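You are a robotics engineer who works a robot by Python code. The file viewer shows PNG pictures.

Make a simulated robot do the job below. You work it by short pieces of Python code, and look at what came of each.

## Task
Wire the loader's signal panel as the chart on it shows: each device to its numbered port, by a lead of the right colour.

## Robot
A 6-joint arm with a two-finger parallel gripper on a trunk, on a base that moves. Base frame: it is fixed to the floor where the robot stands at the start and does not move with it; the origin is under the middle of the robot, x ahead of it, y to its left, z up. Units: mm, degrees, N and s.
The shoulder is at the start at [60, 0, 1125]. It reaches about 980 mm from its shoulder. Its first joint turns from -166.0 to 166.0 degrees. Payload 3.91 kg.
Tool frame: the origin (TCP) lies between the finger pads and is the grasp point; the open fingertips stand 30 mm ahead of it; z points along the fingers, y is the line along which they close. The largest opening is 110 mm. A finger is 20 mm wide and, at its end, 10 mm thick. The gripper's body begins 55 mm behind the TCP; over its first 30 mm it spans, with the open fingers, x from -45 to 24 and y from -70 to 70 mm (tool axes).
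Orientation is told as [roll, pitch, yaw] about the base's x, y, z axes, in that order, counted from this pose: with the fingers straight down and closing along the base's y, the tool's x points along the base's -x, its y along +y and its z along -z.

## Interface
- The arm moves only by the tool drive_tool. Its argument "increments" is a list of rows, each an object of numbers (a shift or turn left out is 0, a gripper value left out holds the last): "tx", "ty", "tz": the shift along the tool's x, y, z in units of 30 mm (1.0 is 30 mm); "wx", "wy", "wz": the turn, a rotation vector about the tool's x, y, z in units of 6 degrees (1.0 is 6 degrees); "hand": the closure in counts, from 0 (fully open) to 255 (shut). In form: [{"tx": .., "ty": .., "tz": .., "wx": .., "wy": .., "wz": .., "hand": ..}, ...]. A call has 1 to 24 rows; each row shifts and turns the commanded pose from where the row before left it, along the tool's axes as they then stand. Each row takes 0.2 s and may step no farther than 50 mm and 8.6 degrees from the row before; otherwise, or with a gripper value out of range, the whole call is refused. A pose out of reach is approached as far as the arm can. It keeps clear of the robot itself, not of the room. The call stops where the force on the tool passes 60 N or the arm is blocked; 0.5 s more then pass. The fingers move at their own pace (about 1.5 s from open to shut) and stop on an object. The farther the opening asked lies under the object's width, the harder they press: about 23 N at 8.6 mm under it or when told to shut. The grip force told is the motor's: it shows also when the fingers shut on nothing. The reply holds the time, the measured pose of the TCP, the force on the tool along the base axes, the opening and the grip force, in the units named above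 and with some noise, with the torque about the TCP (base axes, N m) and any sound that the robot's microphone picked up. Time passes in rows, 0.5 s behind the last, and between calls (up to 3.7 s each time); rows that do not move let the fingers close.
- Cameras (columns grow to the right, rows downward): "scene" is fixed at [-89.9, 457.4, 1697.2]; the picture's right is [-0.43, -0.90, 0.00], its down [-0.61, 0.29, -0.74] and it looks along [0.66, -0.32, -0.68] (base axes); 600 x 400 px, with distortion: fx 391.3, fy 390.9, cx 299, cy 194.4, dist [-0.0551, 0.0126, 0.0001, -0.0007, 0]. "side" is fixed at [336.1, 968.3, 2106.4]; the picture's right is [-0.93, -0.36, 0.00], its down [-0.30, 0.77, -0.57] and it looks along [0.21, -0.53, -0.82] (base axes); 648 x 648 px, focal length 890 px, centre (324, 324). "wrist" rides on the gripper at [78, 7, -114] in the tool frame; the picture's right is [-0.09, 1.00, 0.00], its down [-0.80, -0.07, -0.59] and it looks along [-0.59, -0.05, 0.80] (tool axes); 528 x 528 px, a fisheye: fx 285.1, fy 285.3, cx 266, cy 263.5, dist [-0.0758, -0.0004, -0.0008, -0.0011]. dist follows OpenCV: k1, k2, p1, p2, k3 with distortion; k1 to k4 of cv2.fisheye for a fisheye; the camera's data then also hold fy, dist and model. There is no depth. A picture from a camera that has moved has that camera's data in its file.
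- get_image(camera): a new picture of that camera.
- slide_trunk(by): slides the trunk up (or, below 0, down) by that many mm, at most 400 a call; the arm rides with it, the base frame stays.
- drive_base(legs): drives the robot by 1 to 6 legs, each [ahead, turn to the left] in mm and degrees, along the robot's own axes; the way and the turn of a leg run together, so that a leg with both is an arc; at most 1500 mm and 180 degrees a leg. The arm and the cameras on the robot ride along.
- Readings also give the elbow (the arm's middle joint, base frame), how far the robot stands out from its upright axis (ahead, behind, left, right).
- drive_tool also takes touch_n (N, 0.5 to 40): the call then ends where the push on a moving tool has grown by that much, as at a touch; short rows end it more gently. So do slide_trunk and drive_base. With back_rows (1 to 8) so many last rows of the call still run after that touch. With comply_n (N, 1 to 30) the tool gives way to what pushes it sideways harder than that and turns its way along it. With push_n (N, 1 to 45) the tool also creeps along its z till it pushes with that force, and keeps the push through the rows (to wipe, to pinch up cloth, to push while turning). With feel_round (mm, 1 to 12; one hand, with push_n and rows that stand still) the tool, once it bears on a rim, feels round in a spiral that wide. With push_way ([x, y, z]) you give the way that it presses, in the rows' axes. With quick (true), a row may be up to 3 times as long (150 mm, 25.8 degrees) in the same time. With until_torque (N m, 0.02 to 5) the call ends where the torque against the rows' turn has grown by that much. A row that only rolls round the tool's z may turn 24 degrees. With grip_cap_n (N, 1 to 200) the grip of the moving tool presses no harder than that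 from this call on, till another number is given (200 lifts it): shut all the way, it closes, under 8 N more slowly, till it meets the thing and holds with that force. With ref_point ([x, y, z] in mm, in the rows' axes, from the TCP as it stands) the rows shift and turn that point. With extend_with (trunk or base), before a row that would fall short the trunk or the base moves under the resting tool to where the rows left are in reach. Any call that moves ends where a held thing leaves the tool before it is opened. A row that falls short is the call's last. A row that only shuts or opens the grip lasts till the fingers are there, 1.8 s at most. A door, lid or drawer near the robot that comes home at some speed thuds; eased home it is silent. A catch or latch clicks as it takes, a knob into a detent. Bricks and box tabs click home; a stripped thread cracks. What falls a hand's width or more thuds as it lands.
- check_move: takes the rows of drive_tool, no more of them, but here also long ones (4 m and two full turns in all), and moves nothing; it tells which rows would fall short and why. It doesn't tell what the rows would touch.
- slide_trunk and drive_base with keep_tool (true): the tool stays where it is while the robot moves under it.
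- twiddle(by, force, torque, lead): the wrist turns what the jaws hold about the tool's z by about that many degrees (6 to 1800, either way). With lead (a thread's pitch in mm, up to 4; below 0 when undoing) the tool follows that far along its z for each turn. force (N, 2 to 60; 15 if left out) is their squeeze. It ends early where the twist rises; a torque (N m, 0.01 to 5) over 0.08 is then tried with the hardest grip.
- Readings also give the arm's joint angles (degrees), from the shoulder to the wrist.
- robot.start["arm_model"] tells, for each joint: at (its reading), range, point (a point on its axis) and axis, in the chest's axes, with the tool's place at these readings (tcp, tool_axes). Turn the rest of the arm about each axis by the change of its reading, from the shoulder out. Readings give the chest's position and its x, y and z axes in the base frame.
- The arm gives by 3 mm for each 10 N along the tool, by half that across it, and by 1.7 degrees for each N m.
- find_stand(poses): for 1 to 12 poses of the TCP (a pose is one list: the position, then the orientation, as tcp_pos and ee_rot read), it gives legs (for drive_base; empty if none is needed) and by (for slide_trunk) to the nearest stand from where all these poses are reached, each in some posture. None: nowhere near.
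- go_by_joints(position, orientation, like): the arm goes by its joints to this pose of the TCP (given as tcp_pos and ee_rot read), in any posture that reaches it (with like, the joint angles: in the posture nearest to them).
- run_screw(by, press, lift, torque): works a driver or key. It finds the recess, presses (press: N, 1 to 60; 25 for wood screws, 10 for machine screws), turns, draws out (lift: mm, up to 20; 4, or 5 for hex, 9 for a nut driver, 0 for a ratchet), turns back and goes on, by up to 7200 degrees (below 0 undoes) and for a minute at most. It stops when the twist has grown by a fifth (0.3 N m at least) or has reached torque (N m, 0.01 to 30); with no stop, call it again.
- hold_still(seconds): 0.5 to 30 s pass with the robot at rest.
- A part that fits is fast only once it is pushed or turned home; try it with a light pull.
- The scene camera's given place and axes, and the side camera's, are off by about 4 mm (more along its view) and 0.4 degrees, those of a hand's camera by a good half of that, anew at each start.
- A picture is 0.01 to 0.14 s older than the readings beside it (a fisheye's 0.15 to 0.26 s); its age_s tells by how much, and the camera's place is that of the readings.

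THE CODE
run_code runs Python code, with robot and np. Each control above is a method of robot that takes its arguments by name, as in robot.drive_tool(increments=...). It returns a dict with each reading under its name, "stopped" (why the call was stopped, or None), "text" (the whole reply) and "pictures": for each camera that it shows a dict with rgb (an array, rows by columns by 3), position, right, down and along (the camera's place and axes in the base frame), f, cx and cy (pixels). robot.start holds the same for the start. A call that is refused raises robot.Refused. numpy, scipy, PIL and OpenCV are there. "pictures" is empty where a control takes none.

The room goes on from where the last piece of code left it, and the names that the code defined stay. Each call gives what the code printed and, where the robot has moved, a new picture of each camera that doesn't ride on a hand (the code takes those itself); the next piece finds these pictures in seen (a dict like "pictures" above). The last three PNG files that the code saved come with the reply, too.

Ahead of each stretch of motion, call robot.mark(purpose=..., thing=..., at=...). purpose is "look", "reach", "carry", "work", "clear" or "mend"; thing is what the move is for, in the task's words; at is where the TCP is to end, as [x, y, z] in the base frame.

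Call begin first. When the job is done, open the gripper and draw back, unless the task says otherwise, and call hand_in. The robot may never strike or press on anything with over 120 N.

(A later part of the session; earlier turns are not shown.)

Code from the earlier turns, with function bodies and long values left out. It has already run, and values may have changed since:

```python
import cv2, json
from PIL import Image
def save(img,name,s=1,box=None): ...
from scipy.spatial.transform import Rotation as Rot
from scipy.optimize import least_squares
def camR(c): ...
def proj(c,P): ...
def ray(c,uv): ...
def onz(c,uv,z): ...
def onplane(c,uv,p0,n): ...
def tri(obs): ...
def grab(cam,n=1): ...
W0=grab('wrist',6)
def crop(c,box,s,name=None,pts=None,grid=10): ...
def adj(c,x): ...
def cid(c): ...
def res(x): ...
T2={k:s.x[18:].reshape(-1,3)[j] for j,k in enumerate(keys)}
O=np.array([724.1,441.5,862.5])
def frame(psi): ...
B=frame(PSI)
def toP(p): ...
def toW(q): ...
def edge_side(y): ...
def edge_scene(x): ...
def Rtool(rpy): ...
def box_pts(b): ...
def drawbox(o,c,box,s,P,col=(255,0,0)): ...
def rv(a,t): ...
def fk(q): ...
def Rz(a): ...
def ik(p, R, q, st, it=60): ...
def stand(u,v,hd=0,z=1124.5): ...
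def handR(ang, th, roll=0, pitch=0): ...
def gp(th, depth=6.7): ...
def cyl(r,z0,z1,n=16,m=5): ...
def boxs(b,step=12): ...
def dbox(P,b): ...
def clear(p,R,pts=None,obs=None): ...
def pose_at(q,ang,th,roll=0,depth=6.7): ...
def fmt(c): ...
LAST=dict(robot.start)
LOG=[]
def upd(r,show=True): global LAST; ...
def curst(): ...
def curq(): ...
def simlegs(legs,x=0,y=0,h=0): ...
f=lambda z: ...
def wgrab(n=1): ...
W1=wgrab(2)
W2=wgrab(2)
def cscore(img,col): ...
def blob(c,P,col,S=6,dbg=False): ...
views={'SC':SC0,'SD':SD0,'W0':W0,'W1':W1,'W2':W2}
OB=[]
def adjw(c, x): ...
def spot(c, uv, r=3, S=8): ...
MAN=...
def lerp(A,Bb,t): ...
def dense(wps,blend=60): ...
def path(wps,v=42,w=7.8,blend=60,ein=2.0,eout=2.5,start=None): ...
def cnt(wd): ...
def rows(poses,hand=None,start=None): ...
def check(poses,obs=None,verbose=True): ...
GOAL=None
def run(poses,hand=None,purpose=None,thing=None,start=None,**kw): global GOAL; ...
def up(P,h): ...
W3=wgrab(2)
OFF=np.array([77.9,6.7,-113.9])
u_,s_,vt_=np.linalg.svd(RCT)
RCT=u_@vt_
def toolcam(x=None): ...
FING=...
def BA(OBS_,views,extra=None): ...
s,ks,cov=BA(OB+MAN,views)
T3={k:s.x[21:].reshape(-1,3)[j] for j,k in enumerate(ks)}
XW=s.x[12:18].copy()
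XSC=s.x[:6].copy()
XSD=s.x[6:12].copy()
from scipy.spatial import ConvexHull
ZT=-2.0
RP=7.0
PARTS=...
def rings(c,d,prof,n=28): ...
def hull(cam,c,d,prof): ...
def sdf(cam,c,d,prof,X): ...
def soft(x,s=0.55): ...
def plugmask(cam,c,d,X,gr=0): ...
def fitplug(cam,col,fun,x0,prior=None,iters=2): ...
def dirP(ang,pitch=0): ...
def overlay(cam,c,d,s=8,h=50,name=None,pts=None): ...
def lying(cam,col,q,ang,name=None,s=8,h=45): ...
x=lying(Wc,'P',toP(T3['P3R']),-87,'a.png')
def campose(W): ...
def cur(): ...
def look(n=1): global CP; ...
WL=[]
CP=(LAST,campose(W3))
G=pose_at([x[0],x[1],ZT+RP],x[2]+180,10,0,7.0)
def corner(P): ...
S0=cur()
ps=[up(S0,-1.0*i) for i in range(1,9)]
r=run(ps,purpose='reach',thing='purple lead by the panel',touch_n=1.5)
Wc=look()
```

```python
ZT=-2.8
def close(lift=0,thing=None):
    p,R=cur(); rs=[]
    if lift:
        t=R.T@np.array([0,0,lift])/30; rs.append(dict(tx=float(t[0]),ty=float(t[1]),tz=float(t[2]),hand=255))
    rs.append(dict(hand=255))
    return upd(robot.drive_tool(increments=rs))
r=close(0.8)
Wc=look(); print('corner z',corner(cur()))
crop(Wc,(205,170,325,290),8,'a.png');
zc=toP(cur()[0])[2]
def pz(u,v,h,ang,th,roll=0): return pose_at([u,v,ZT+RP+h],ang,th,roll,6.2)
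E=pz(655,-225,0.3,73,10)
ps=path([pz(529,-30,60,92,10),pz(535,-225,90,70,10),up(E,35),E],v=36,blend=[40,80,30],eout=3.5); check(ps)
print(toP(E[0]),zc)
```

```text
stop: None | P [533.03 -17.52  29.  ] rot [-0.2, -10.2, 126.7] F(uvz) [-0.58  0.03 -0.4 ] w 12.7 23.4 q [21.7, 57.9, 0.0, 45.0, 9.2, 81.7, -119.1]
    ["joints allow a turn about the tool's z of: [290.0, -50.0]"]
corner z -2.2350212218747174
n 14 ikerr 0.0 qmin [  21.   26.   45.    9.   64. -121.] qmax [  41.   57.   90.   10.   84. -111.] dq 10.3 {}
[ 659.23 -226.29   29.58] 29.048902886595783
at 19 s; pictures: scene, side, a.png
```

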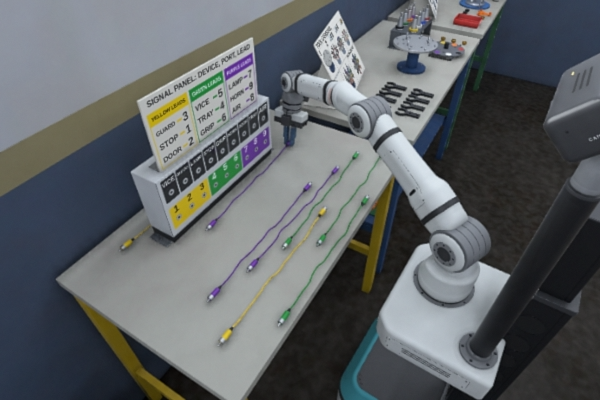

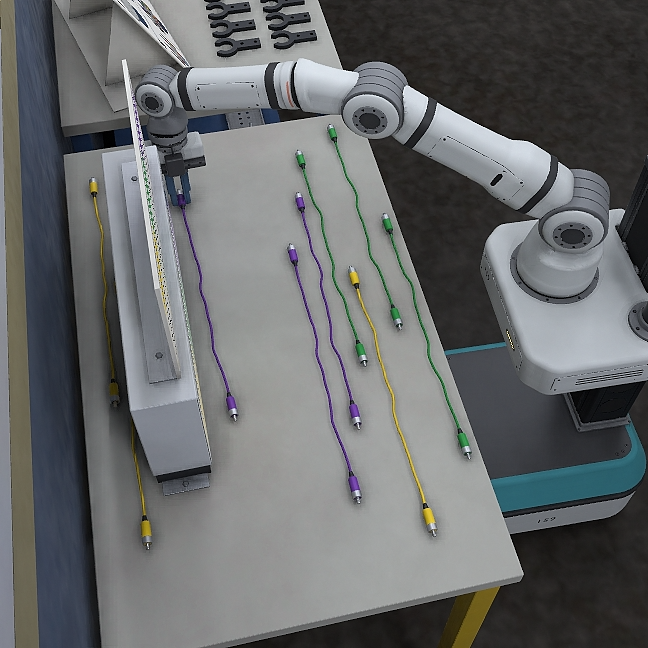

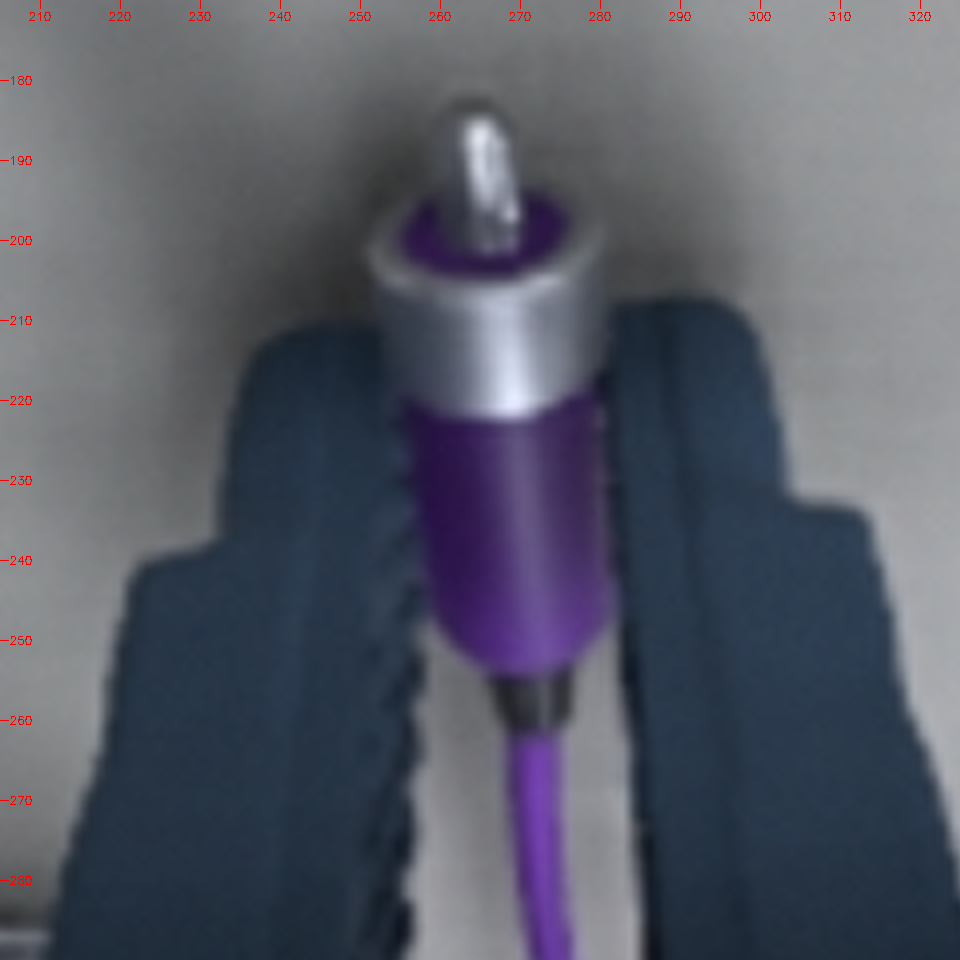

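```python
r=run(ps,purpose='carry',thing='purple lead by the panel')
Wc=look(); print('corner z',corner(cur()))
crop(Wc,(0,0,528,400),2,'a.png',grid=20);
```

```text
stop: None | P [ 656.62 -226.85   29.1 ] rot [0.0, -10.0, 106.2] F(uvz) [ 0.42 -0.64 -0.3 ] w 12.7 23.0 q [40.8, 37.6, 0.0, 83.5, 10.1, 63.6, -120.8]
    ["joints allow a turn about the tool's z of: [290.0, -50.0]"]
    err(uvz) [-2.61 -0.55 -0.48] [ 0.   -0.   -0.42]
corner z -2.2064400135983533
at 22 s; pictures: scene, side, a.png
```

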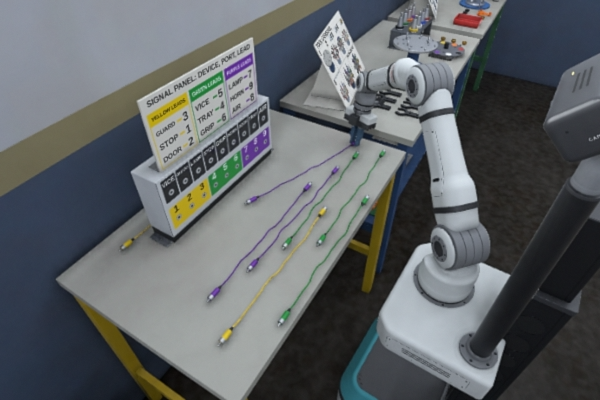

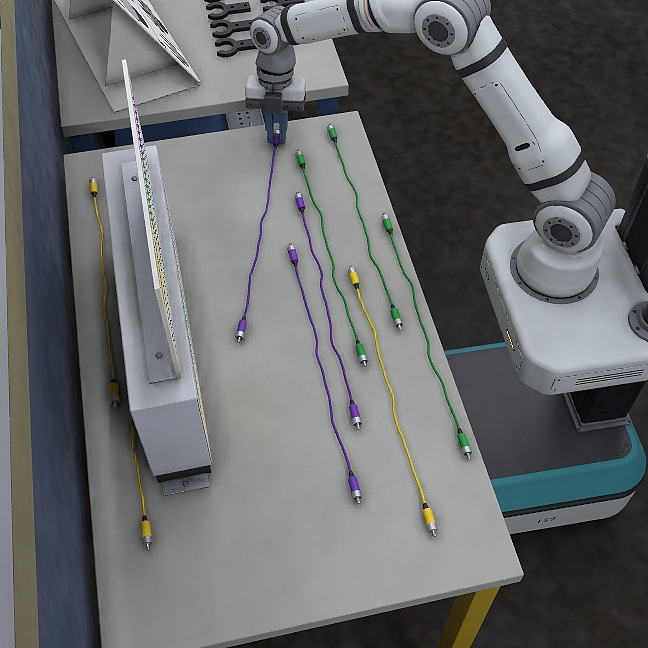

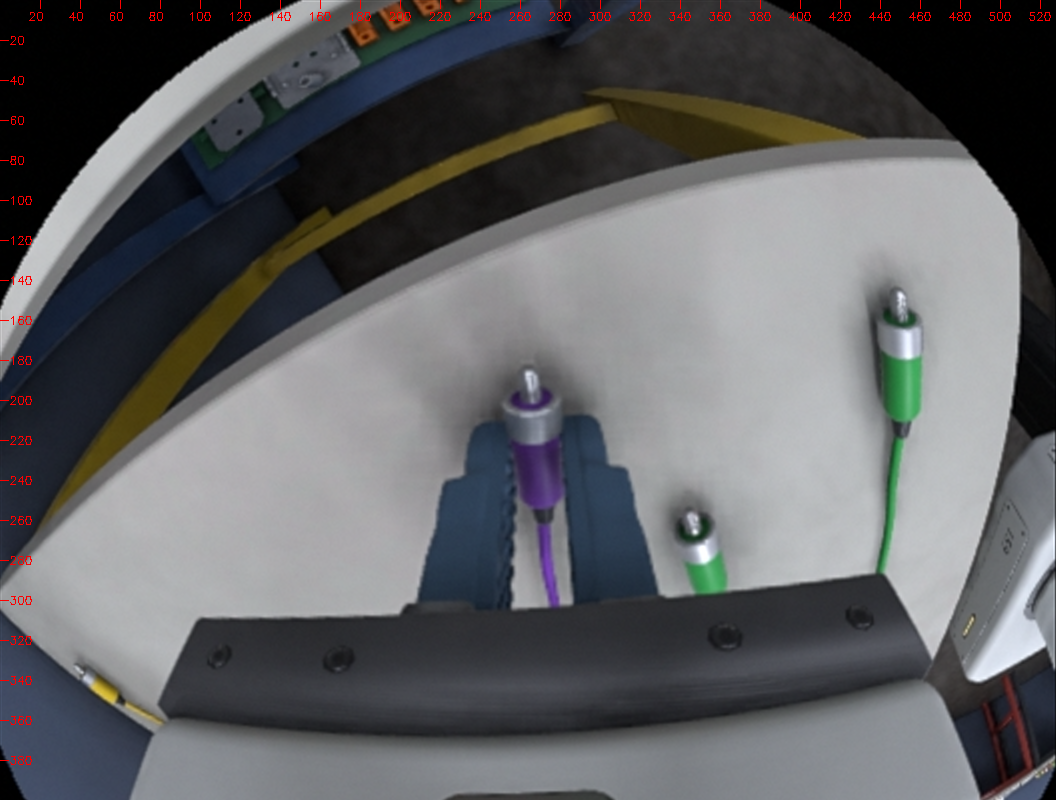

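```python
PARTS['pin']=[(22,2.2),(29.5,2.2),(31,1.4),(31.6,.3)]
def side(n=1): return adj(grab('side',n),XSD)
def scene(n=1): return adj(grab('scene',n),XSC)
sd=side()
x=lying(sd,'P',toP(onz(sd,(241,328),O[2]+ZT+RP)),73,'a.png',12,30)
TH=30; DEP=6.2
def grasp_pose(x,th=TH,roll=0,dep=DEP,back=0.5):
    q=np.array([x[0],x[1],ZT+RP])-back*(dirP(x[2])@B); return pose_at(q,x[2],th,roll,dep)
G=grasp_pose(x); H=up(G,35)
print(fmt(clear(*G)))
def release(wd=30):
    return upd(robot.drive_tool(increments=[dict(hand=cnt(wd))]))
S0=cur()
ps=path([up(S0,70),up(H,35),H],blend=60); check(ps)
```

```text
plug [212.53 -85.38  69.91] rms 0.137 grow -0.12
{'panel': 28}
n 15 ikerr 0.0 qmin [   2.   26.   82.   10.   53. -120.] qmax [ 41.  36.  95.  37.  70. -95.] dq 3.6 {'panel': 28}
at 22 s; pictures: a.png
```

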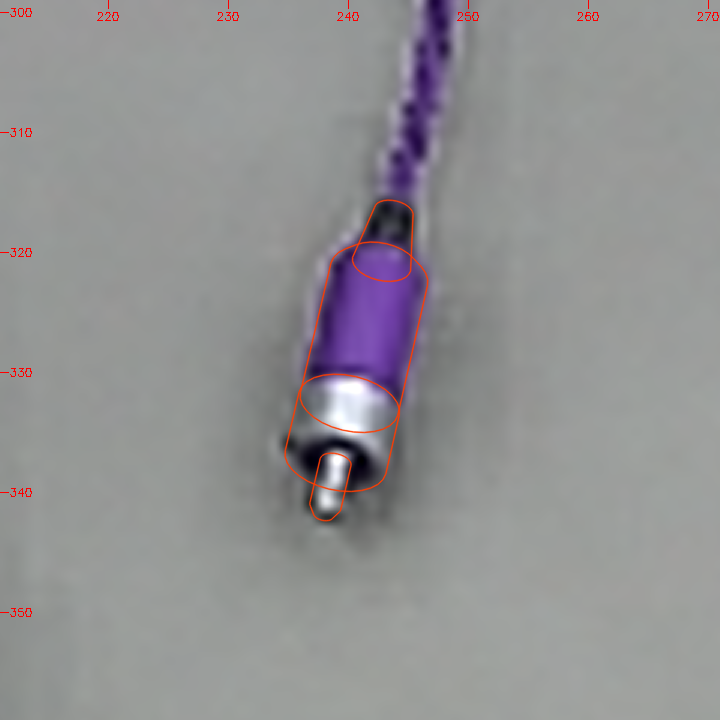

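```python
robot.mark(purpose='clear',thing='purple lead by the panel',at=[float(v) for v in cur()[0].round(1)])
r=robot.drive_tool(increments=[dict(hand=cnt(30))]); LOG.append({k:v for k,v in r.items() if k!='pictures'}); print(r['width'])
r=run(ps,purpose='reach',thing='purple lead, first plug')
Wc=look(); print('cam err',(cur()[0]-GOAL[0])@B)
x=lying(Wc,'P',x,x[2],'b.png')
crop(Wc,(0,0,528,528),2,'a.png',grid=20);
```

```text
30.8
stop: None | P [223.91 -88.57  63.3 ] rot [0.1, -29.8, 103.7] F(uvz) [-0.41 -0.8  -0.9 ] w 30.8 0.1 q [2.4, 30.4, 0.0, 94.6, 37.1, 53.0, -97.4]
    ["joints allow a turn about the tool's z of: [270.0, -70.0]"]
    err(uvz) [ 1.6   0.38 -0.68] [-0.15 -0.16  0.23]
cam err [ 1.92 -0.2  -0.79]
plug [217.12 -82.86  70.01] rms 0.093 grow -0.59
at 26 s; pictures: scene, side, b.png, a.png
```

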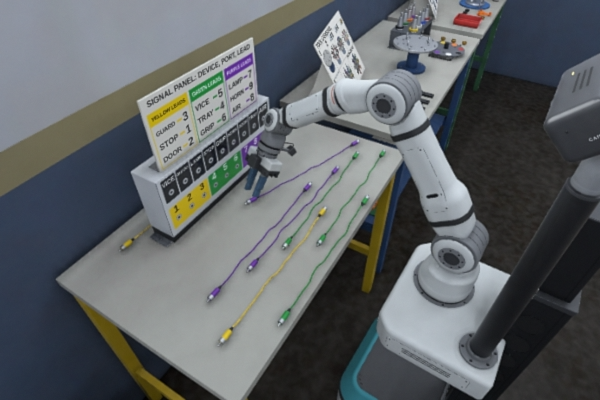

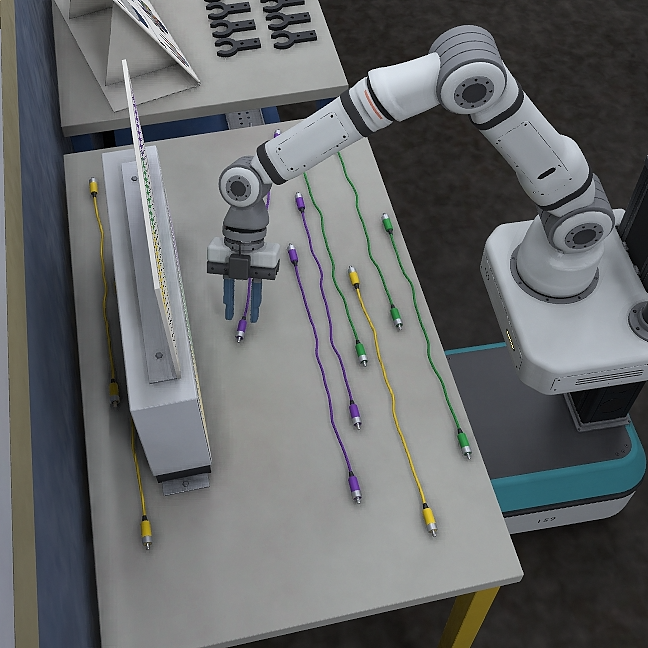

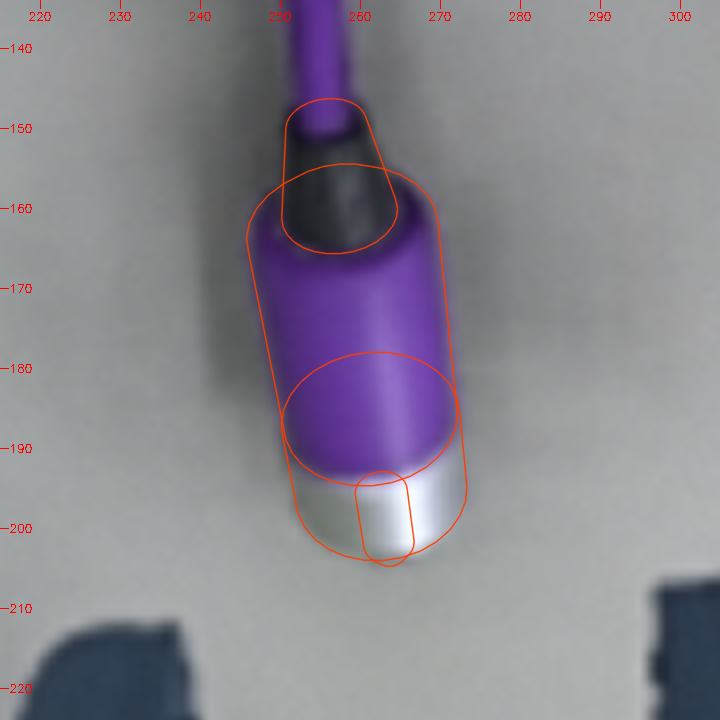

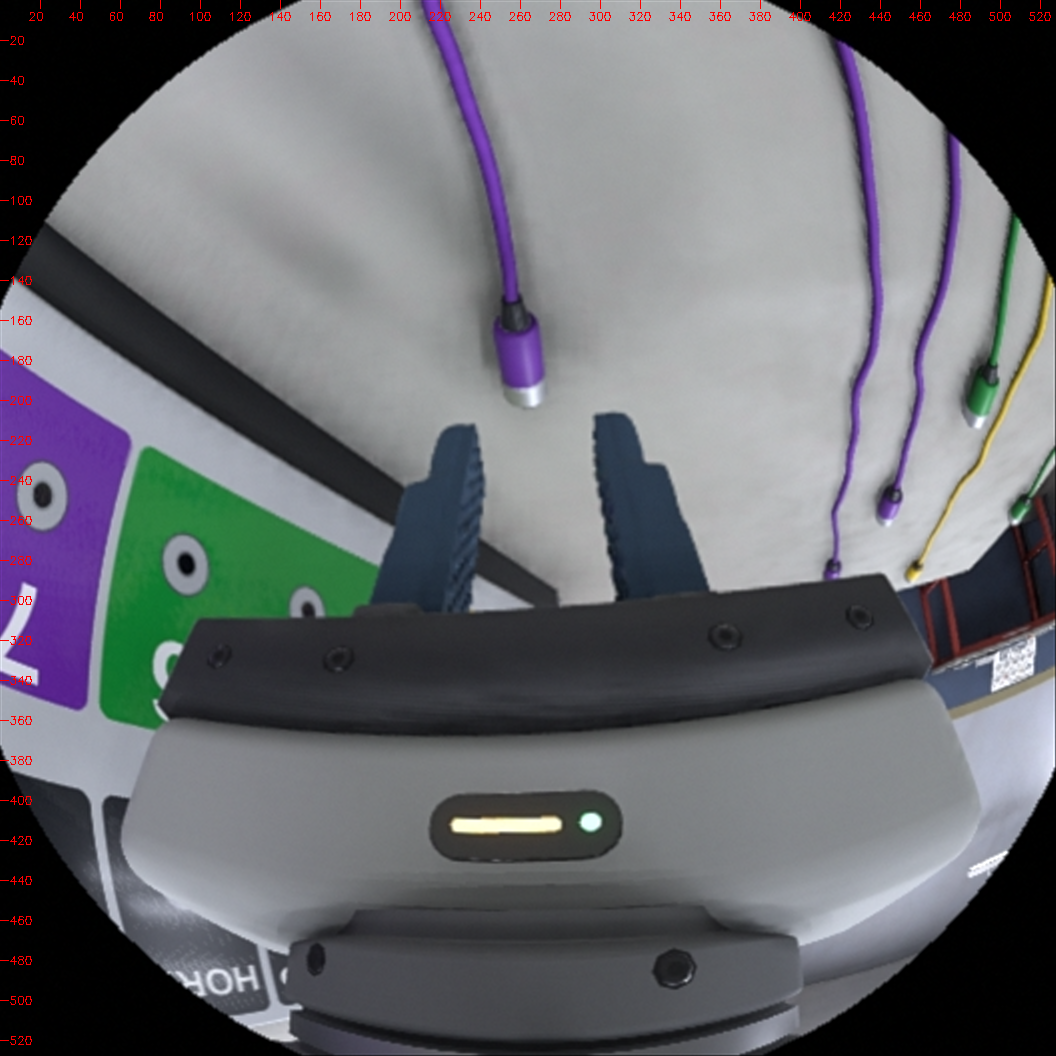

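```python
def look(n=1):
    global CP
    W=grab('wrist',n); W['tcp']=np.array(LAST['tcp_pos'],float); W['R']=Rtool(LAST['ee_rot'])
    P=lerp(campose(W),(W['tcp'],W['R']),0.5); CP=(LAST,P)
    W['position0']=np.array(W['position']); W['R0']=camR(W)
    W['position']=P[0]+P[1]@OFF; W['right'],W['down'],W['along']=(P[1]@RCT).T; W['pose']=P
    WL.append(W); return adjw(W,XW)
W=WL[-1]; P=lerp(campose(W),(W['tcp'],W['R']),0.5); CP=(LAST,P); W['position']=P[0]+P[1]@OFF; W['right'],W['down'],W['along']=(P[1]@RCT).T; W['pose']=P
Wc=adjw(W,XW); x=lying(Wc,'P',x,x[2]); WHOV=W
def pick(x,thing,th=TH,roll=0,dep=DEP,back=0.5):
    G=grasp_pose(x,th,roll,dep,back); ps=path([G],v=16,eout=2)
    robot.mark(purpose='reach',thing=thing,at=[round(float(v),1) for v in G[0]])
    r=upd(robot.drive_tool(increments=rows(ps)+[dict(hand=255)]))
    Wc=look(2); print('err',(cur()[0]-G[0])@B,'corner',corner(cur()))
    return Wc
def inhand(Wc,col,th=TH,dep=DEP,name=None,sig=(3,1.0,1.0,4)):
    # plug pose in the tool frame: along, sideways, up, pitch (sideways is set by the pads; yaw small)
    tc=toolcam(); tc['rgb']=Wc['rgb']; t=np.radians(th)
    d0=np.array([-np.cos(t),0,np.sin(t)]); u0=np.array([-np.sin(t),0,-np.cos(t)]); y0=np.array([0,1.,0]); c0=gp(th,dep)+0.5*d0
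    def fun(z):
        d=d0+np.tan(np.radians(z[3]))*u0+np.tan(np.radians(z[4]))*y0; return c0+z[0]*d0+z[1]*y0+z[2]*u0,d/np.linalg.norm(d)
    z,e,g=fitplug(tc,col,fun,np.zeros(5),prior=lambda z:0.6*z/np.r_[sig,2.],iters=3)
    c,d=fun(z); print('in hand along,side,up,pitch,yaw',z,'rms',round(e,3),'grow',round(g,2),'tip px',proj(tc,c+31.5*d)[0])
    if name: overlay(tc,c,d,10,45,name)
    return c,d
Wc=pick(x,'purple lead, first plug')
c,d=inhand(Wc,'P',name='a.png')
```

```text
plug [216.93 -82.58  70.05] rms 0.093 grow -0.59
stop: None | P [227.68 -86.51  29.  ] rot [-0.3, -30.2, 104.0] F(uvz) [0.25 0.56 0.8 ] w 12.7 23.3 q [2.9, 33.2, 0.0, 96.1, 39.7, 49.7, -101.7]
    ["joints allow a turn about the tool's z of: [270.0, -70.0]"]
err [ 0.98 -1.04 -0.32] corner -2.2962385228120183
in hand along,side,up,pitch,yaw [-0.57  0.19  1.97 -0.18 -0.44] rms 0.167 grow -1.62 tip px [271.53 249.67]
at 28 s; pictures: scene, side, a.png
```

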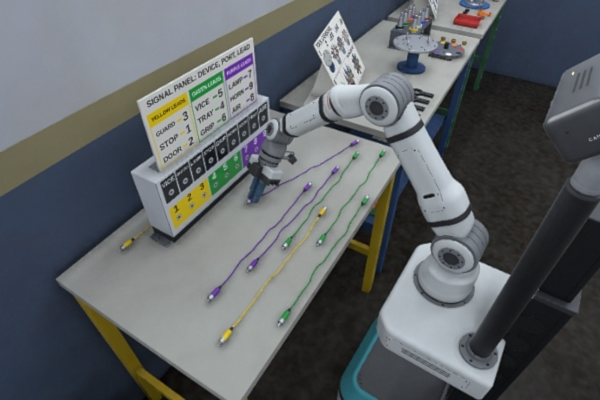

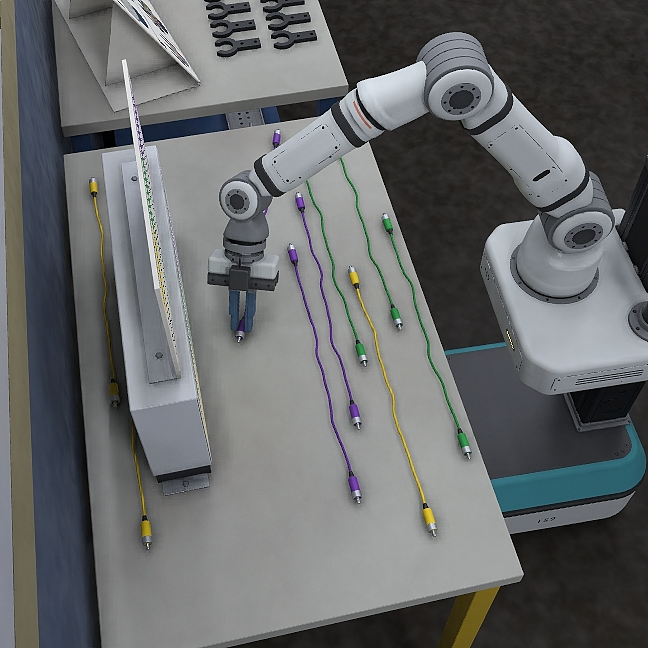

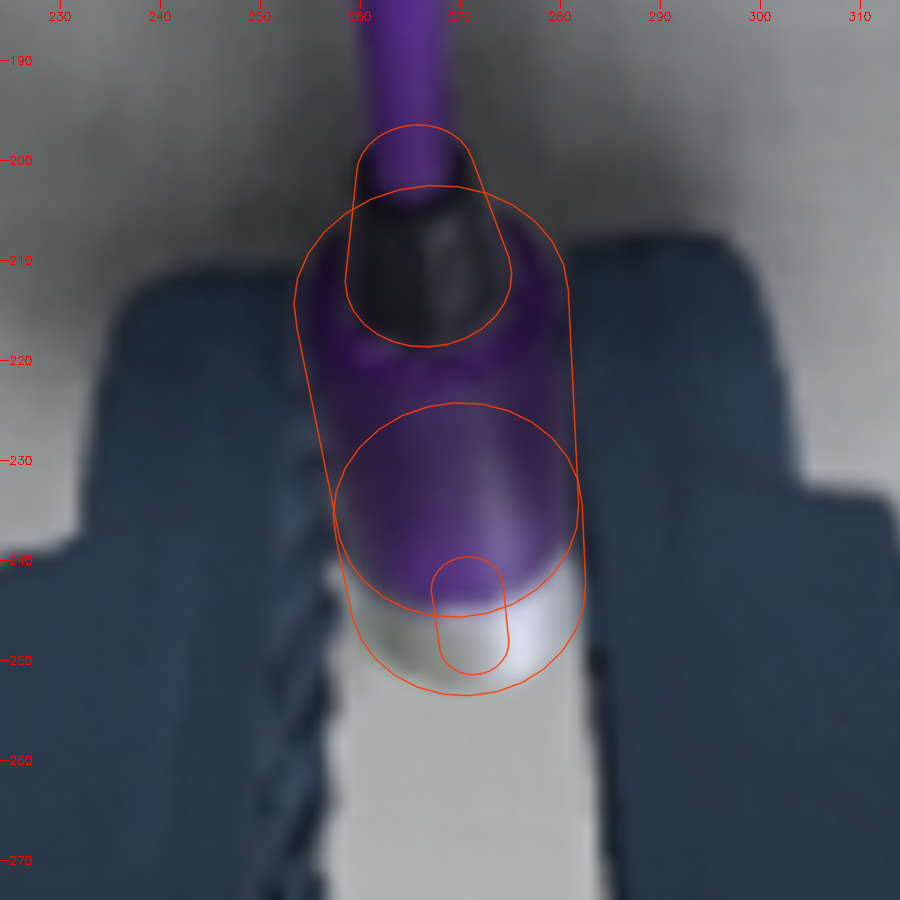

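```python
from scipy.ndimage import map_coordinates, gaussian_filter1d
CIRC={'junc':(12,7.0,'min',+1),'boot':(-12.3,4.2,'max',+1),'cab':(-21.5,2.0,'max',-1)}
def arcpts(cam,c,d,s_,r_,ang):
    e=np.asarray(cam['position'])-c; e=e-(e@d)*d; e/=np.linalg.norm(e); f=np.cross(d,e); a=np.radians(ang)
    return proj(cam,c+d*s_+r_*(np.outer(np.cos(a),e)+np.outer(np.sin(a),f)))
ANG=np.linspace(-50,50,11)
def edges(cam,c,d,rng=4):
    img=cam['rgb'].astype(np.float32); out={}
    for k,(s_,r_,ch,sg) in CIRC.items():
        I=img.min(2) if ch=='min' else img.max(2)
        p=arcpts(cam,c,d,s_,r_,ANG); t=arcpts(cam,c,d,s_,r_,ANG+1)-p; n=np.c_[-t[:,1],t[:,0]]; n/=np.linalg.norm(n,axis=1)[:,None]
        n*=np.sign(((p-proj(cam,c+d*s_)[0])*n).sum(1))[:,None]
        ts=np.arange(-rng,rng+.01,.1); Q=[];Wt=[]
        for pi,ni in zip(p,n):
            X=pi+ts[:,None]*ni; pr=map_coordinates(I,[X[:,1],X[:,0]],order=3,mode='nearest'); g=sg*gaussian_filter1d(pr,5,order=1,mode='nearest')
            i=np.argmax(g); Q.append(X[i]); Wt.append(float(2<i<len(ts)-3 and g[i]>0.25))
        out[k]=(np.array(Q),n,np.array(Wt))
    return out
def eres(cam,c,d,E,circ=None):
    r=[]
    for k,(Q,n,w) in E.items():
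        s_,r_=(circ or CIRC)[k][:2]; r.append(((arcpts(cam,c,d,s_,r_,ANG)-Q)*n).sum(1)*w)
    return np.concatenate(r)
Wh=adjw(WHOV,XW); ch,dh=toW([x[0],x[1],ZT+RP]),dirP(x[2])
E=edges(Wh,ch,dh); print(eres(Wh,ch,dh,E).reshape(3,-1))
tc=toolcam(); tc['rgb']=Wc['rgb']; E2=edges(tc,c,d); print(eres(tc,c,d,E2).reshape(3,-1))
a=overlay(Wh,ch,dh,10,40,None,np.vstack([v[0] for v in E.values()])); b=overlay(tc,c,d,10,40,None,np.vstack([v[0] for v in E2.values()]))
Image.fromarray(np.hstack([a,b])).save('a.png')
# sockets: rectify the panel's face round each predicted socket
PAN=np.array([-2.7,2.5,0,51.85,70.3,162.1])  # u0,v0,yaw deg,pitch,z low,z up
def sock(i,row,pan=None):
    pan=PAN if pan is None else pan; a=np.radians(pan[2])
    return toW([pan[0]+pan[3]*(i-1)*np.cos(a),pan[1]+pan[3]*(i-1)*np.sin(a),pan[4] if row=='s' else pan[5]])
def rect(cam,P,h=14,s=8):
    g=np.arange(-h*s,h*s+1)/s; uu,zz=np.meshgrid(g,-g); X=P+uu.reshape(-1,1)*B[:,0]+zz.reshape(-1,1)*B[:,2]
    uv=proj(cam,X).reshape(len(g),len(g),2).astype(np.float32); return cv2.remap(cam['rgb'],uv[...,0],uv[...,1],cv2.INTER_CUBIC)
Image.fromarray(np.hstack([rect(Wh,sock(i,'s'),16,10) for i in (5,6,7)])).save('b.png')
crop(Wc,(0,0,528,528),2,'c.png',proj(Wc,[sock(i,r_) for i in range(1,10) for r_ in 'sd']),grid=20);
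```

```text
[[ 0.4  0.4  0.3  0.4  0.5  0.9  1.1  0.9  0.7  0.2  0.1]
 [-2.6 -2.6 -2.6 -2.5 -2.3 -2.3 -0.4 -0.5  0.1  0.4  0.2]
 [ 1.   1.1  1.2  1.2  1.3  1.3  1.3  1.3  1.3  1.2  1.1]]
[[ 0.8  0.6  0.5  0.5  0.7  1.1  1.2  0.7  0.5  0.1 -0.1]
 [ 0.6  0.6  0.3  0.  -0.1  0.4 -0.6 -0.1  0.2 -0.2 -0.2]
 [ 1.   1.   1.   0.9  0.7  0.5  0.5  0.5  0.5  0.6  0.7]]
at 28 s; pictures: a.png, b.png, c.png
```

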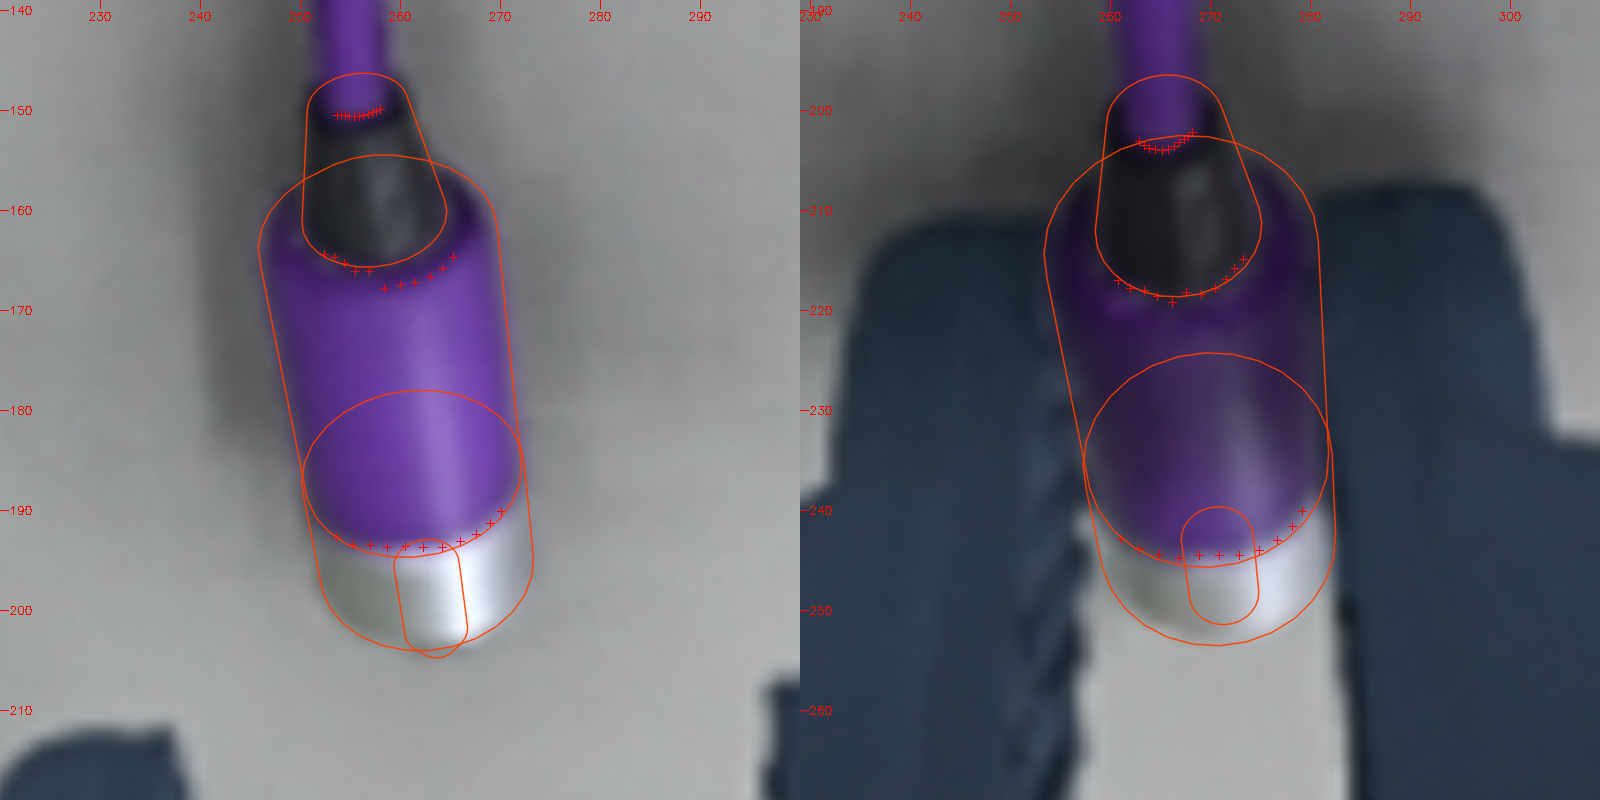

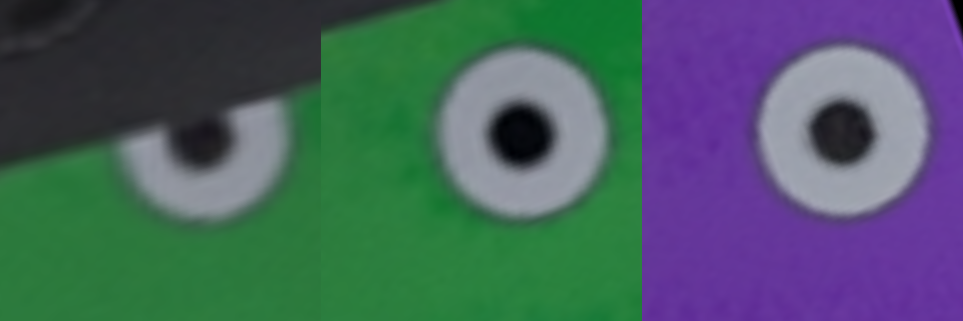

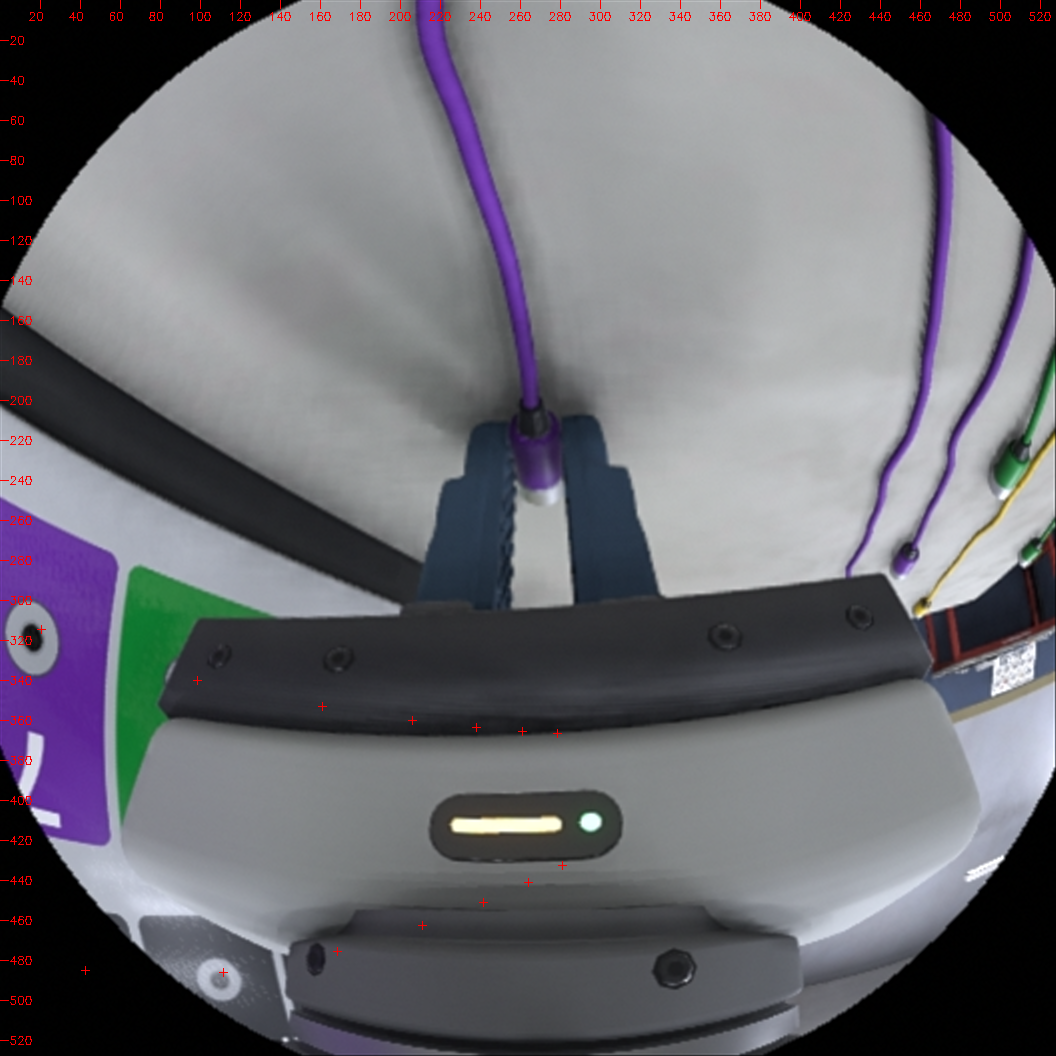

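```python
CIRC={'junc':(12,7.0,'min',+1),'boot':(-12.3,4.2,'chr',+1),'cab':(-21.5,2.0,'chr',-1)}
def edges(cam,c,d,rng=4):
    img=cam['rgb'].astype(np.float32); out={}
    for k,(s_,r_,ch,sg) in CIRC.items():
        I=img.min(2) if ch=='min' else 255*(img.max(2)-img.min(2))/(img.max(2)+25)
        p=arcpts(cam,c,d,s_,r_,ANG); t=arcpts(cam,c,d,s_,r_,ANG+1)-p; n=np.c_[-t[:,1],t[:,0]]; n/=np.linalg.norm(n,axis=1)[:,None]
        n*=np.sign(((p-proj(cam,c+d*s_)[0])*n).sum(1))[:,None]
        ts=np.arange(-rng,rng+.01,.1); Q=[];Wt=[]
        for pi,ni in zip(p,n):
            X=pi+ts[:,None]*ni; pr=map_coordinates(I,[X[:,1],X[:,0]],order=3,mode='nearest'); g=sg*gaussian_filter1d(pr,5,order=1,mode='nearest')
            i=np.argmax(g); Q.append(X[i]); Wt.append(float(2<i<len(ts)-3 and g[i]>0.25))
        out[k]=(np.array(Q),n,np.array(Wt))
    return out
print(eres(Wh,ch,dh,edges(Wh,ch,dh)).reshape(3,-1)); print(eres(tc,c,d,edges(tc,c,d)).reshape(3,-1))
def findsock(cam,P,search=7,s=6,yellow=False):
    o=rect(cam,P,11+search,s).astype(np.float32).min(2)
    g=np.arange(-11*s,11*s+1)/s; rr=np.hypot(*np.meshgrid(g,g))
    blur=max(0.35,0.6*np.linalg.norm(P-cam['position'])/cam['f'])
    T=(soft(rr-8.5,blur*.6)-1.2*soft(rr-3.2,blur*.6)).astype(np.float32)
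    m=cv2.matchTemplate(o,T,cv2.TM_CCOEFF_NORMED); j,i=np.unravel_index(np.argmax(m),m.shape)
    du=(i-search*s)/s; dz=-(j-search*s)/s
    if 0<i<m.shape[1]-1 and 0<j<m.shape[0]-1:
        du+=0.5*(m[j,i-1]-m[j,i+1])/(m[j,i-1]-2*m[j,i]+m[j,i+1])/s; dz-=0.5*(m[j-1,i]-m[j+1,i])/(m[j-1,i]-2*m[j,i]+m[j+1,i])/s
    Q=P+du*B[:,0]+dz*B[:,2]; return proj(cam,Q)[0],float(m.max()),np.array([du,dz])
views['W5']=WHOV; views['W6']=WL[-1]
def vc(v): return adj(views[v],XSC) if v=='SC' else adj(views[v],XSD) if v=='SD' else adjw(views[v],XW)
SOB=[]
for v in ('SC','W0','W1','W2','W5','W6'):
    cam=vc(v)
    for row in 'sd':
        for i in range(1,10):
            P=sock(i,row); uv=proj(cam,P)[0]
            if not(8<uv[0]<cam['rgb'].shape[1]-6 and 8<uv[1]<cam['rgb'].shape[0]-8): continue
            uv,q,o=findsock(cam,P)
            if q>0.8: SOB.append((v,(i,row),uv)); print(v,row,i,round(q,2),o,end='; ')
    print()
```

```text
[[ 0.4  0.4  0.3  0.4  0.5  0.9  1.1  0.9  0.7  0.2  0.1]
 [-0.7 -0.6 -0.5  0.   0.   0.2  0.3  0.3  0.  -0.7 -0.8]
 [-0.4 -0.3 -0.2  0.   0.   0.   0.  -0.1 -0.1 -0.2 -0.4]]
[[ 0.8  0.6  0.5  0.5  0.7  1.1  1.2  0.7  0.5  0.1 -0.1]
 [-0.8 -0.8 -0.7 -0.3 -0.7 -0.5 -0.1 -0.5 -0.9  0.1  0.4]
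 [-0.3 -0.2 -0.3 -0.4 -0.5 -0.6 -0.6 -0.7 -0.6 -0.6 -0.8]]
SC s 1 0.89 [-0.05 -0.82]; SC s 2 0.84 [-0.06 -0.32]; SC s 3 0.82 [-0.23 -0.05]; SC s 4 0.89 [-0.33  0.79]; SC s 5 0.84 [-0.25  1.1 ]; SC s 6 0.86 [0.09 1.1 ]; SC s 7 0.81 [-0.05  1.79]; SC s 8 0.88 [-0.42  2.41]; SC s 9 0.84 [-0.68  2.6 ]; SC d 1 0.95 [-0.29 -0.14]; SC d 2 0.94 [-0.32  0.17]; SC d 3 0.93 [-0.35  0.55]; SC d 4 0.93 [-0.39  0.95]; SC d 5 0.89 [-0.63  1.46]; SC d 6 0.86 [-0.68  1.58]; SC d 7 0.89 [-0.51  2.05]; SC d 8 0.81 [-0.57  2.26]; SC d 9 0.85 [-1.53  3.03]; 
W0 s 1 0.93 [ 0.17 -0.59]; W0 s 2 0.91 [ 0.29 -0.2 ]; W0 s 3 0.93 [ 0.59 -0.18]; W0 s 4 0.94 [0.78 0.02]; W0 d 1 0.93 [ 0.09 -0.03]; W0 d 2 0.95 [0.07 0.12]; W0 d 3 0.95 [0.4  0.32]; W0 d 4 0.95 [0.77 0.5 ]; 
W1 s 1 0.85 [-1.57 -0.37]; W1 s 2 0.86 [-0.79  0.07]; W1 d 1 0.91 [-1.46  0.6 ]; W1 d 2 0.94 [-1.17  0.97]; 
W2 s 1 0.88 [-1.61 -1.83]; W2 s 2 0.9 [-0.87 -1.52]; W2 s 3 0.83 [-0.37 -1.12]; W2 d 1 0.93 [-1.45 -0.86]; W2 d 2 0.94 [-1.05 -0.77]; W2 d 3 0.87 [-0.92 -0.52]; 
W5 s 6 0.98 [4.08 2.64]; W5 s 7 0.99 [4.05 2.89]; 
W6 s 7 0.98 [2.69 2.8 ]; W6 d 6 0.85 [2.06 2.63];
at 28 s; pictures: none, as the robot has not moved
```

```python
def BA2():
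    wv=[v for v in views if v[0]=='W']
    ks=sorted({k for v,k,uv in OB}); nk=len(ks)
    def res(z):
        xs,xd,xw,fg,pan,zp=z[:6],z[6:12],z[12:18],z[18:21],z[21:27],z[27]
        dw=z[28:28+6*len(wv)].reshape(-1,6); P=toW(np.c_[z[28+6*len(wv):].reshape(-1,2),np.full(nk,zp)]); r=[]
        for v in views:
            if v=='SC': c=adj(views[v],xs)
            elif v=='SD': c=adj(views[v],xd)
            else: c=adj(adjw(views[v],xw),dw[wv.index(v)])
            o=[(P[ks.index(k)],uv) for vv,k,uv in OB if vv==v]
            if o: r.append(((proj(c,[a for a,b in o])-np.array([b for a,b in o]))/(0.45 if v in('SC','SD','W0','W1') else 0.9)).ravel())
            o=[(sock(*k,pan),uv) for vv,k,uv in SOB if vv==v]
            if o: r.append(((proj(c,[a for a,b in o])-np.array([b for a,b in o]))/0.25).ravel())
        r+=[xs[:3]/4,xs[3:]/.4,xd[:3]/4,xd[3:]/.4,xw[:3]/2.5,xw[3:]/.25,(dw[:,:3]/.5).ravel(),(dw[:,3:]/.08).ravel(),fg/1.0,[(zp-(-3.3+7-fg[2]))/0.5]]
        F=np.array([[a[0]+np.sign(a[0])*fg[0],a[1]+np.sign(a[1])*fg[1],30+fg[2]] for a,b in FING]); r.append(((proj(toolcam(xw),F)-np.array([b for a,b in FING]))/0.6).ravel())
        return np.concatenate(r)
    z0=np.r_[XSC,XSD,XW,0,0,0,PAN,4.2,np.zeros(6*len(wv)),np.array([toP(T3[k])[:2] for k in ks]).ravel()]
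    s=least_squares(res,z0,loss='soft_l1'); sg=np.sqrt(np.diag(np.linalg.inv(s.jac.T@s.jac)))
    print('cost',s.cost,len(s.fun)); print(s.x[:18].reshape(3,6),'fing',s.x[18:21],'pan',s.x[21:27],'zp',s.x[27]); print('sig',sg[12:28]); print(s.x[28:28+6*len(wv)].reshape(-1,6)[-8:])
    return s.x,{k:p for k,p in zip(ks,s.x[28+6*len(wv):].reshape(-1,2))}
z,PLp=BA2()
XSC,XSD,XW,PAN=z[:6].copy(),z[6:12].copy(),z[12:18].copy(),z[21:27].copy()
print(PLp)
def inhand(Wc,th=TH,dep=DEP,name=None,up0=0.0,sig=(3,1.0,0.5,3,1.5)):
    tc=toolcam(); tc['rgb']=Wc['rgb']; t=np.radians(th)
    d0=np.array([-np.cos(t),0,np.sin(t)]); u0=np.array([-np.sin(t),0,-np.cos(t)]); y0=np.array([0,1.,0]); c0=gp(th,dep)+0.5*d0
    def fun(z):
        d=d0+np.tan(np.radians(z[3]))*u0+np.tan(np.radians(z[4]))*y0; return c0+z[0]*d0+z[1]*y0+z[2]*u0,d/np.linalg.norm(d)
    z=np.array([0,0,up0,0,0.]); z0=z.copy()
    for it,rng in enumerate((7,3,2.5)):
        E=edges(tc,*fun(z),rng)
        s=least_squares(lambda z:np.r_[eres(tc,*fun(z),E)/0.8,(z-z0)/np.array(sig)],z,loss='soft_l1'); z=s.x
    c,d=fun(z); print('in hand along,side,up,pitch,yaw',z,'rms',np.sqrt(np.mean(eres(tc,c,d,E)**2)).round(2),'n',[int(v[2].sum()) for v in E.values()],'tip px',proj(tc,c+31.5*d)[0])
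    if name: overlay(tc,c,d,10,45,name,np.vstack([v[0] for v in E.values()]))
    return c,d
Wh=adjw(WHOV,XW); xh=lying(Wh,'P',x,x[2])
Wc=adjw(WL[-1],XW); c,d=inhand(Wc,up0=0.3,name='a.png')
p,R=cur(); print(toP(p+R@c),(R@d)@B)
```

```text
cost 17.65534506265073 280
[[-1.19  4.2   0.57  0.31 -0.19  0.13]
 [-1.51  1.97 -0.69 -0.17  0.13 -0.05]
 [-0.95 -1.18  4.78 -0.08 -0.09  0.13]] fing [-0.43  0.54 -0.36] pan [ -1.97   3.15   0.17  52.08  71.31 163.31] zp 5.0042063042749225
sig [0.33 0.68 1.03 0.09 0.1  0.09 0.21 0.3  1.   1.06 0.95 0.14 0.13 0.98 0.98 1.11]
[[-0.13  0.03 -0.05 -0.01  0.05  0.04]
 [ 0.06  0.01 -0.6  -0.08 -0.02 -0.02]
 [ 0.07 -0.06  0.11  0.04 -0.02 -0.03]
 [ 0.08 -0.27  0.19 -0.01 -0.01  0.03]
 [-0.43  0.51 -0.06  0.01  0.01  0.03]
 [ 0.35 -0.19 -0.27 -0.    0.02 -0.03]]
{'G1L': array([ 184.89, -344.94]), 'G1R': array([ 640.3 , -337.92]), 'G2L': array([ 126.29, -269.27]), 'G2R': array([ 581.33, -261.24]), 'G3L': array([ -71.48, -385.38]), 'G3R': array([ 383.44, -384.05]), 'P1L': array([  14.9 , -232.06]), 'P1R': array([ 469.99, -237.09]), 'P2L': array([-106.66, -202.04]), 'P2R': array([ 348.07, -199.55]), 'P3L': array([ 71.36, -43.5 ]), 'P3R': array([525.44, -18.45]), 'Y1L': array([-180.84, -297.41]), 'Y1R': array([ 273.6 , -294.46]), 'Y2L': array([136.98, 137.7 ]), 'Y2R': array([592.1 , 137.43]), 'Y3L': array([-110.88,  111.59])}
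plug [216.61 -82.58  70.03] rms 0.093 grow -0.68
in hand along,side,up,pitch,yaw [ 1.64 -0.08  0.4  -1.07 -0.78] rms 0.35 n [11, 11, 11] tip px [270.96 248.62]
[216.34 -82.9    4.32] [-0.94  0.35 -0.02]
at 28 s; pictures: a.png
```

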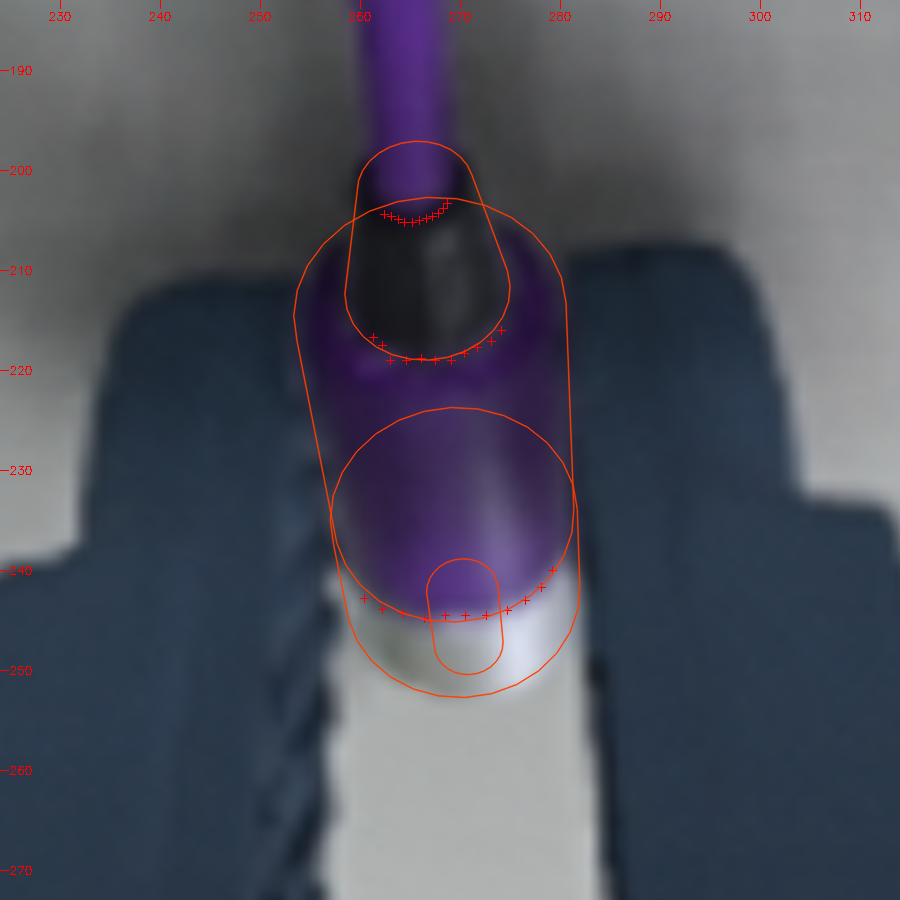

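```python
CIRC={'junc':(12,6.7,'min',+1),'boot':(-12.3,4.4,'chr',+1),'cab':(-21.5,2.1,'chr',-1)}
c,d=inhand(Wc,up0=0.4)
TIP=31.5
def pre_pose(S,c,d,gap,th=TH,roll=0):
    R=handR(PAN[2],th,roll); n=dirP(PAN[2])
    # turn the hand so that the held plug points along the socket's axis
    a=np.cross(R@d,n); R=Rot.from_rotvec(a).as_matrix()@R
    return S-n*gap-R@(c+TIP*d),R
def pp(u,v,z,ang,th=TH,roll=0): return pose_at([u,v,z],ang,th,roll,DEP)
S=sock(9,'s'); PRE=pre_pose(S,c,d,20)
ps=path([pp(220,-92,55,66),pp(405,-120,76,3),PRE],v=38,blend=[40,60],eout=3); check(ps)
r=run(ps,purpose='carry',thing='purple lead to port 9')
Wc=look(2); c,d=inhand(Wc,up0=0.4)
uv,q,o=findsock(Wc,S); print('socket',uv,q,o)
p,R=cur(); overlay(Wc,p+R@c,R@d,10,45,'a.png',[uv]); crop(Wc,(0,0,528,528),2,'b.png',proj(Wc,[sock(i,r_) for i in range(1,10) for r_ in 'sd']),grid=20);
```

```text
in hand along,side,up,pitch,yaw [ 1.77 -0.02  0.47 -0.17 -0.54] rms 0.33 n [11, 11, 11] tip px [271.32 249.48]
n 13 ikerr 0.0 qmin [   3.   18.   96.   17.   28. -100.] qmax [ 13.  32. 109.  39.  50. -29.] dq 10.9 {'panel': 29}
stop: None | P [414.41 -58.15  95.9 ] rot [0.0, -30.2, 34.3] F(uvz) [0.05 0.44 0.4 ] w 12.7 23.9 q [13.0, 25.8, 0.0, 97.0, 16.6, 29.2, -28.7]
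    ["joints allow a turn about the tool's z of: [200.0, -140.0]"]
    err(uvz) [-0.52  1.26  0.32] [ 0.03  0.   -0.02]
in hand along,side,up,pitch,yaw [ 1.22 -0.08  0.31 -0.96  0.58] rms 0.46 n [11, 11, 11] tip px [272.08 248.19]
socket [270.48 263.44] 0.9477945566177368 [1.49 1.96]
at 31 s; pictures: scene, side, a.png, b.png
```

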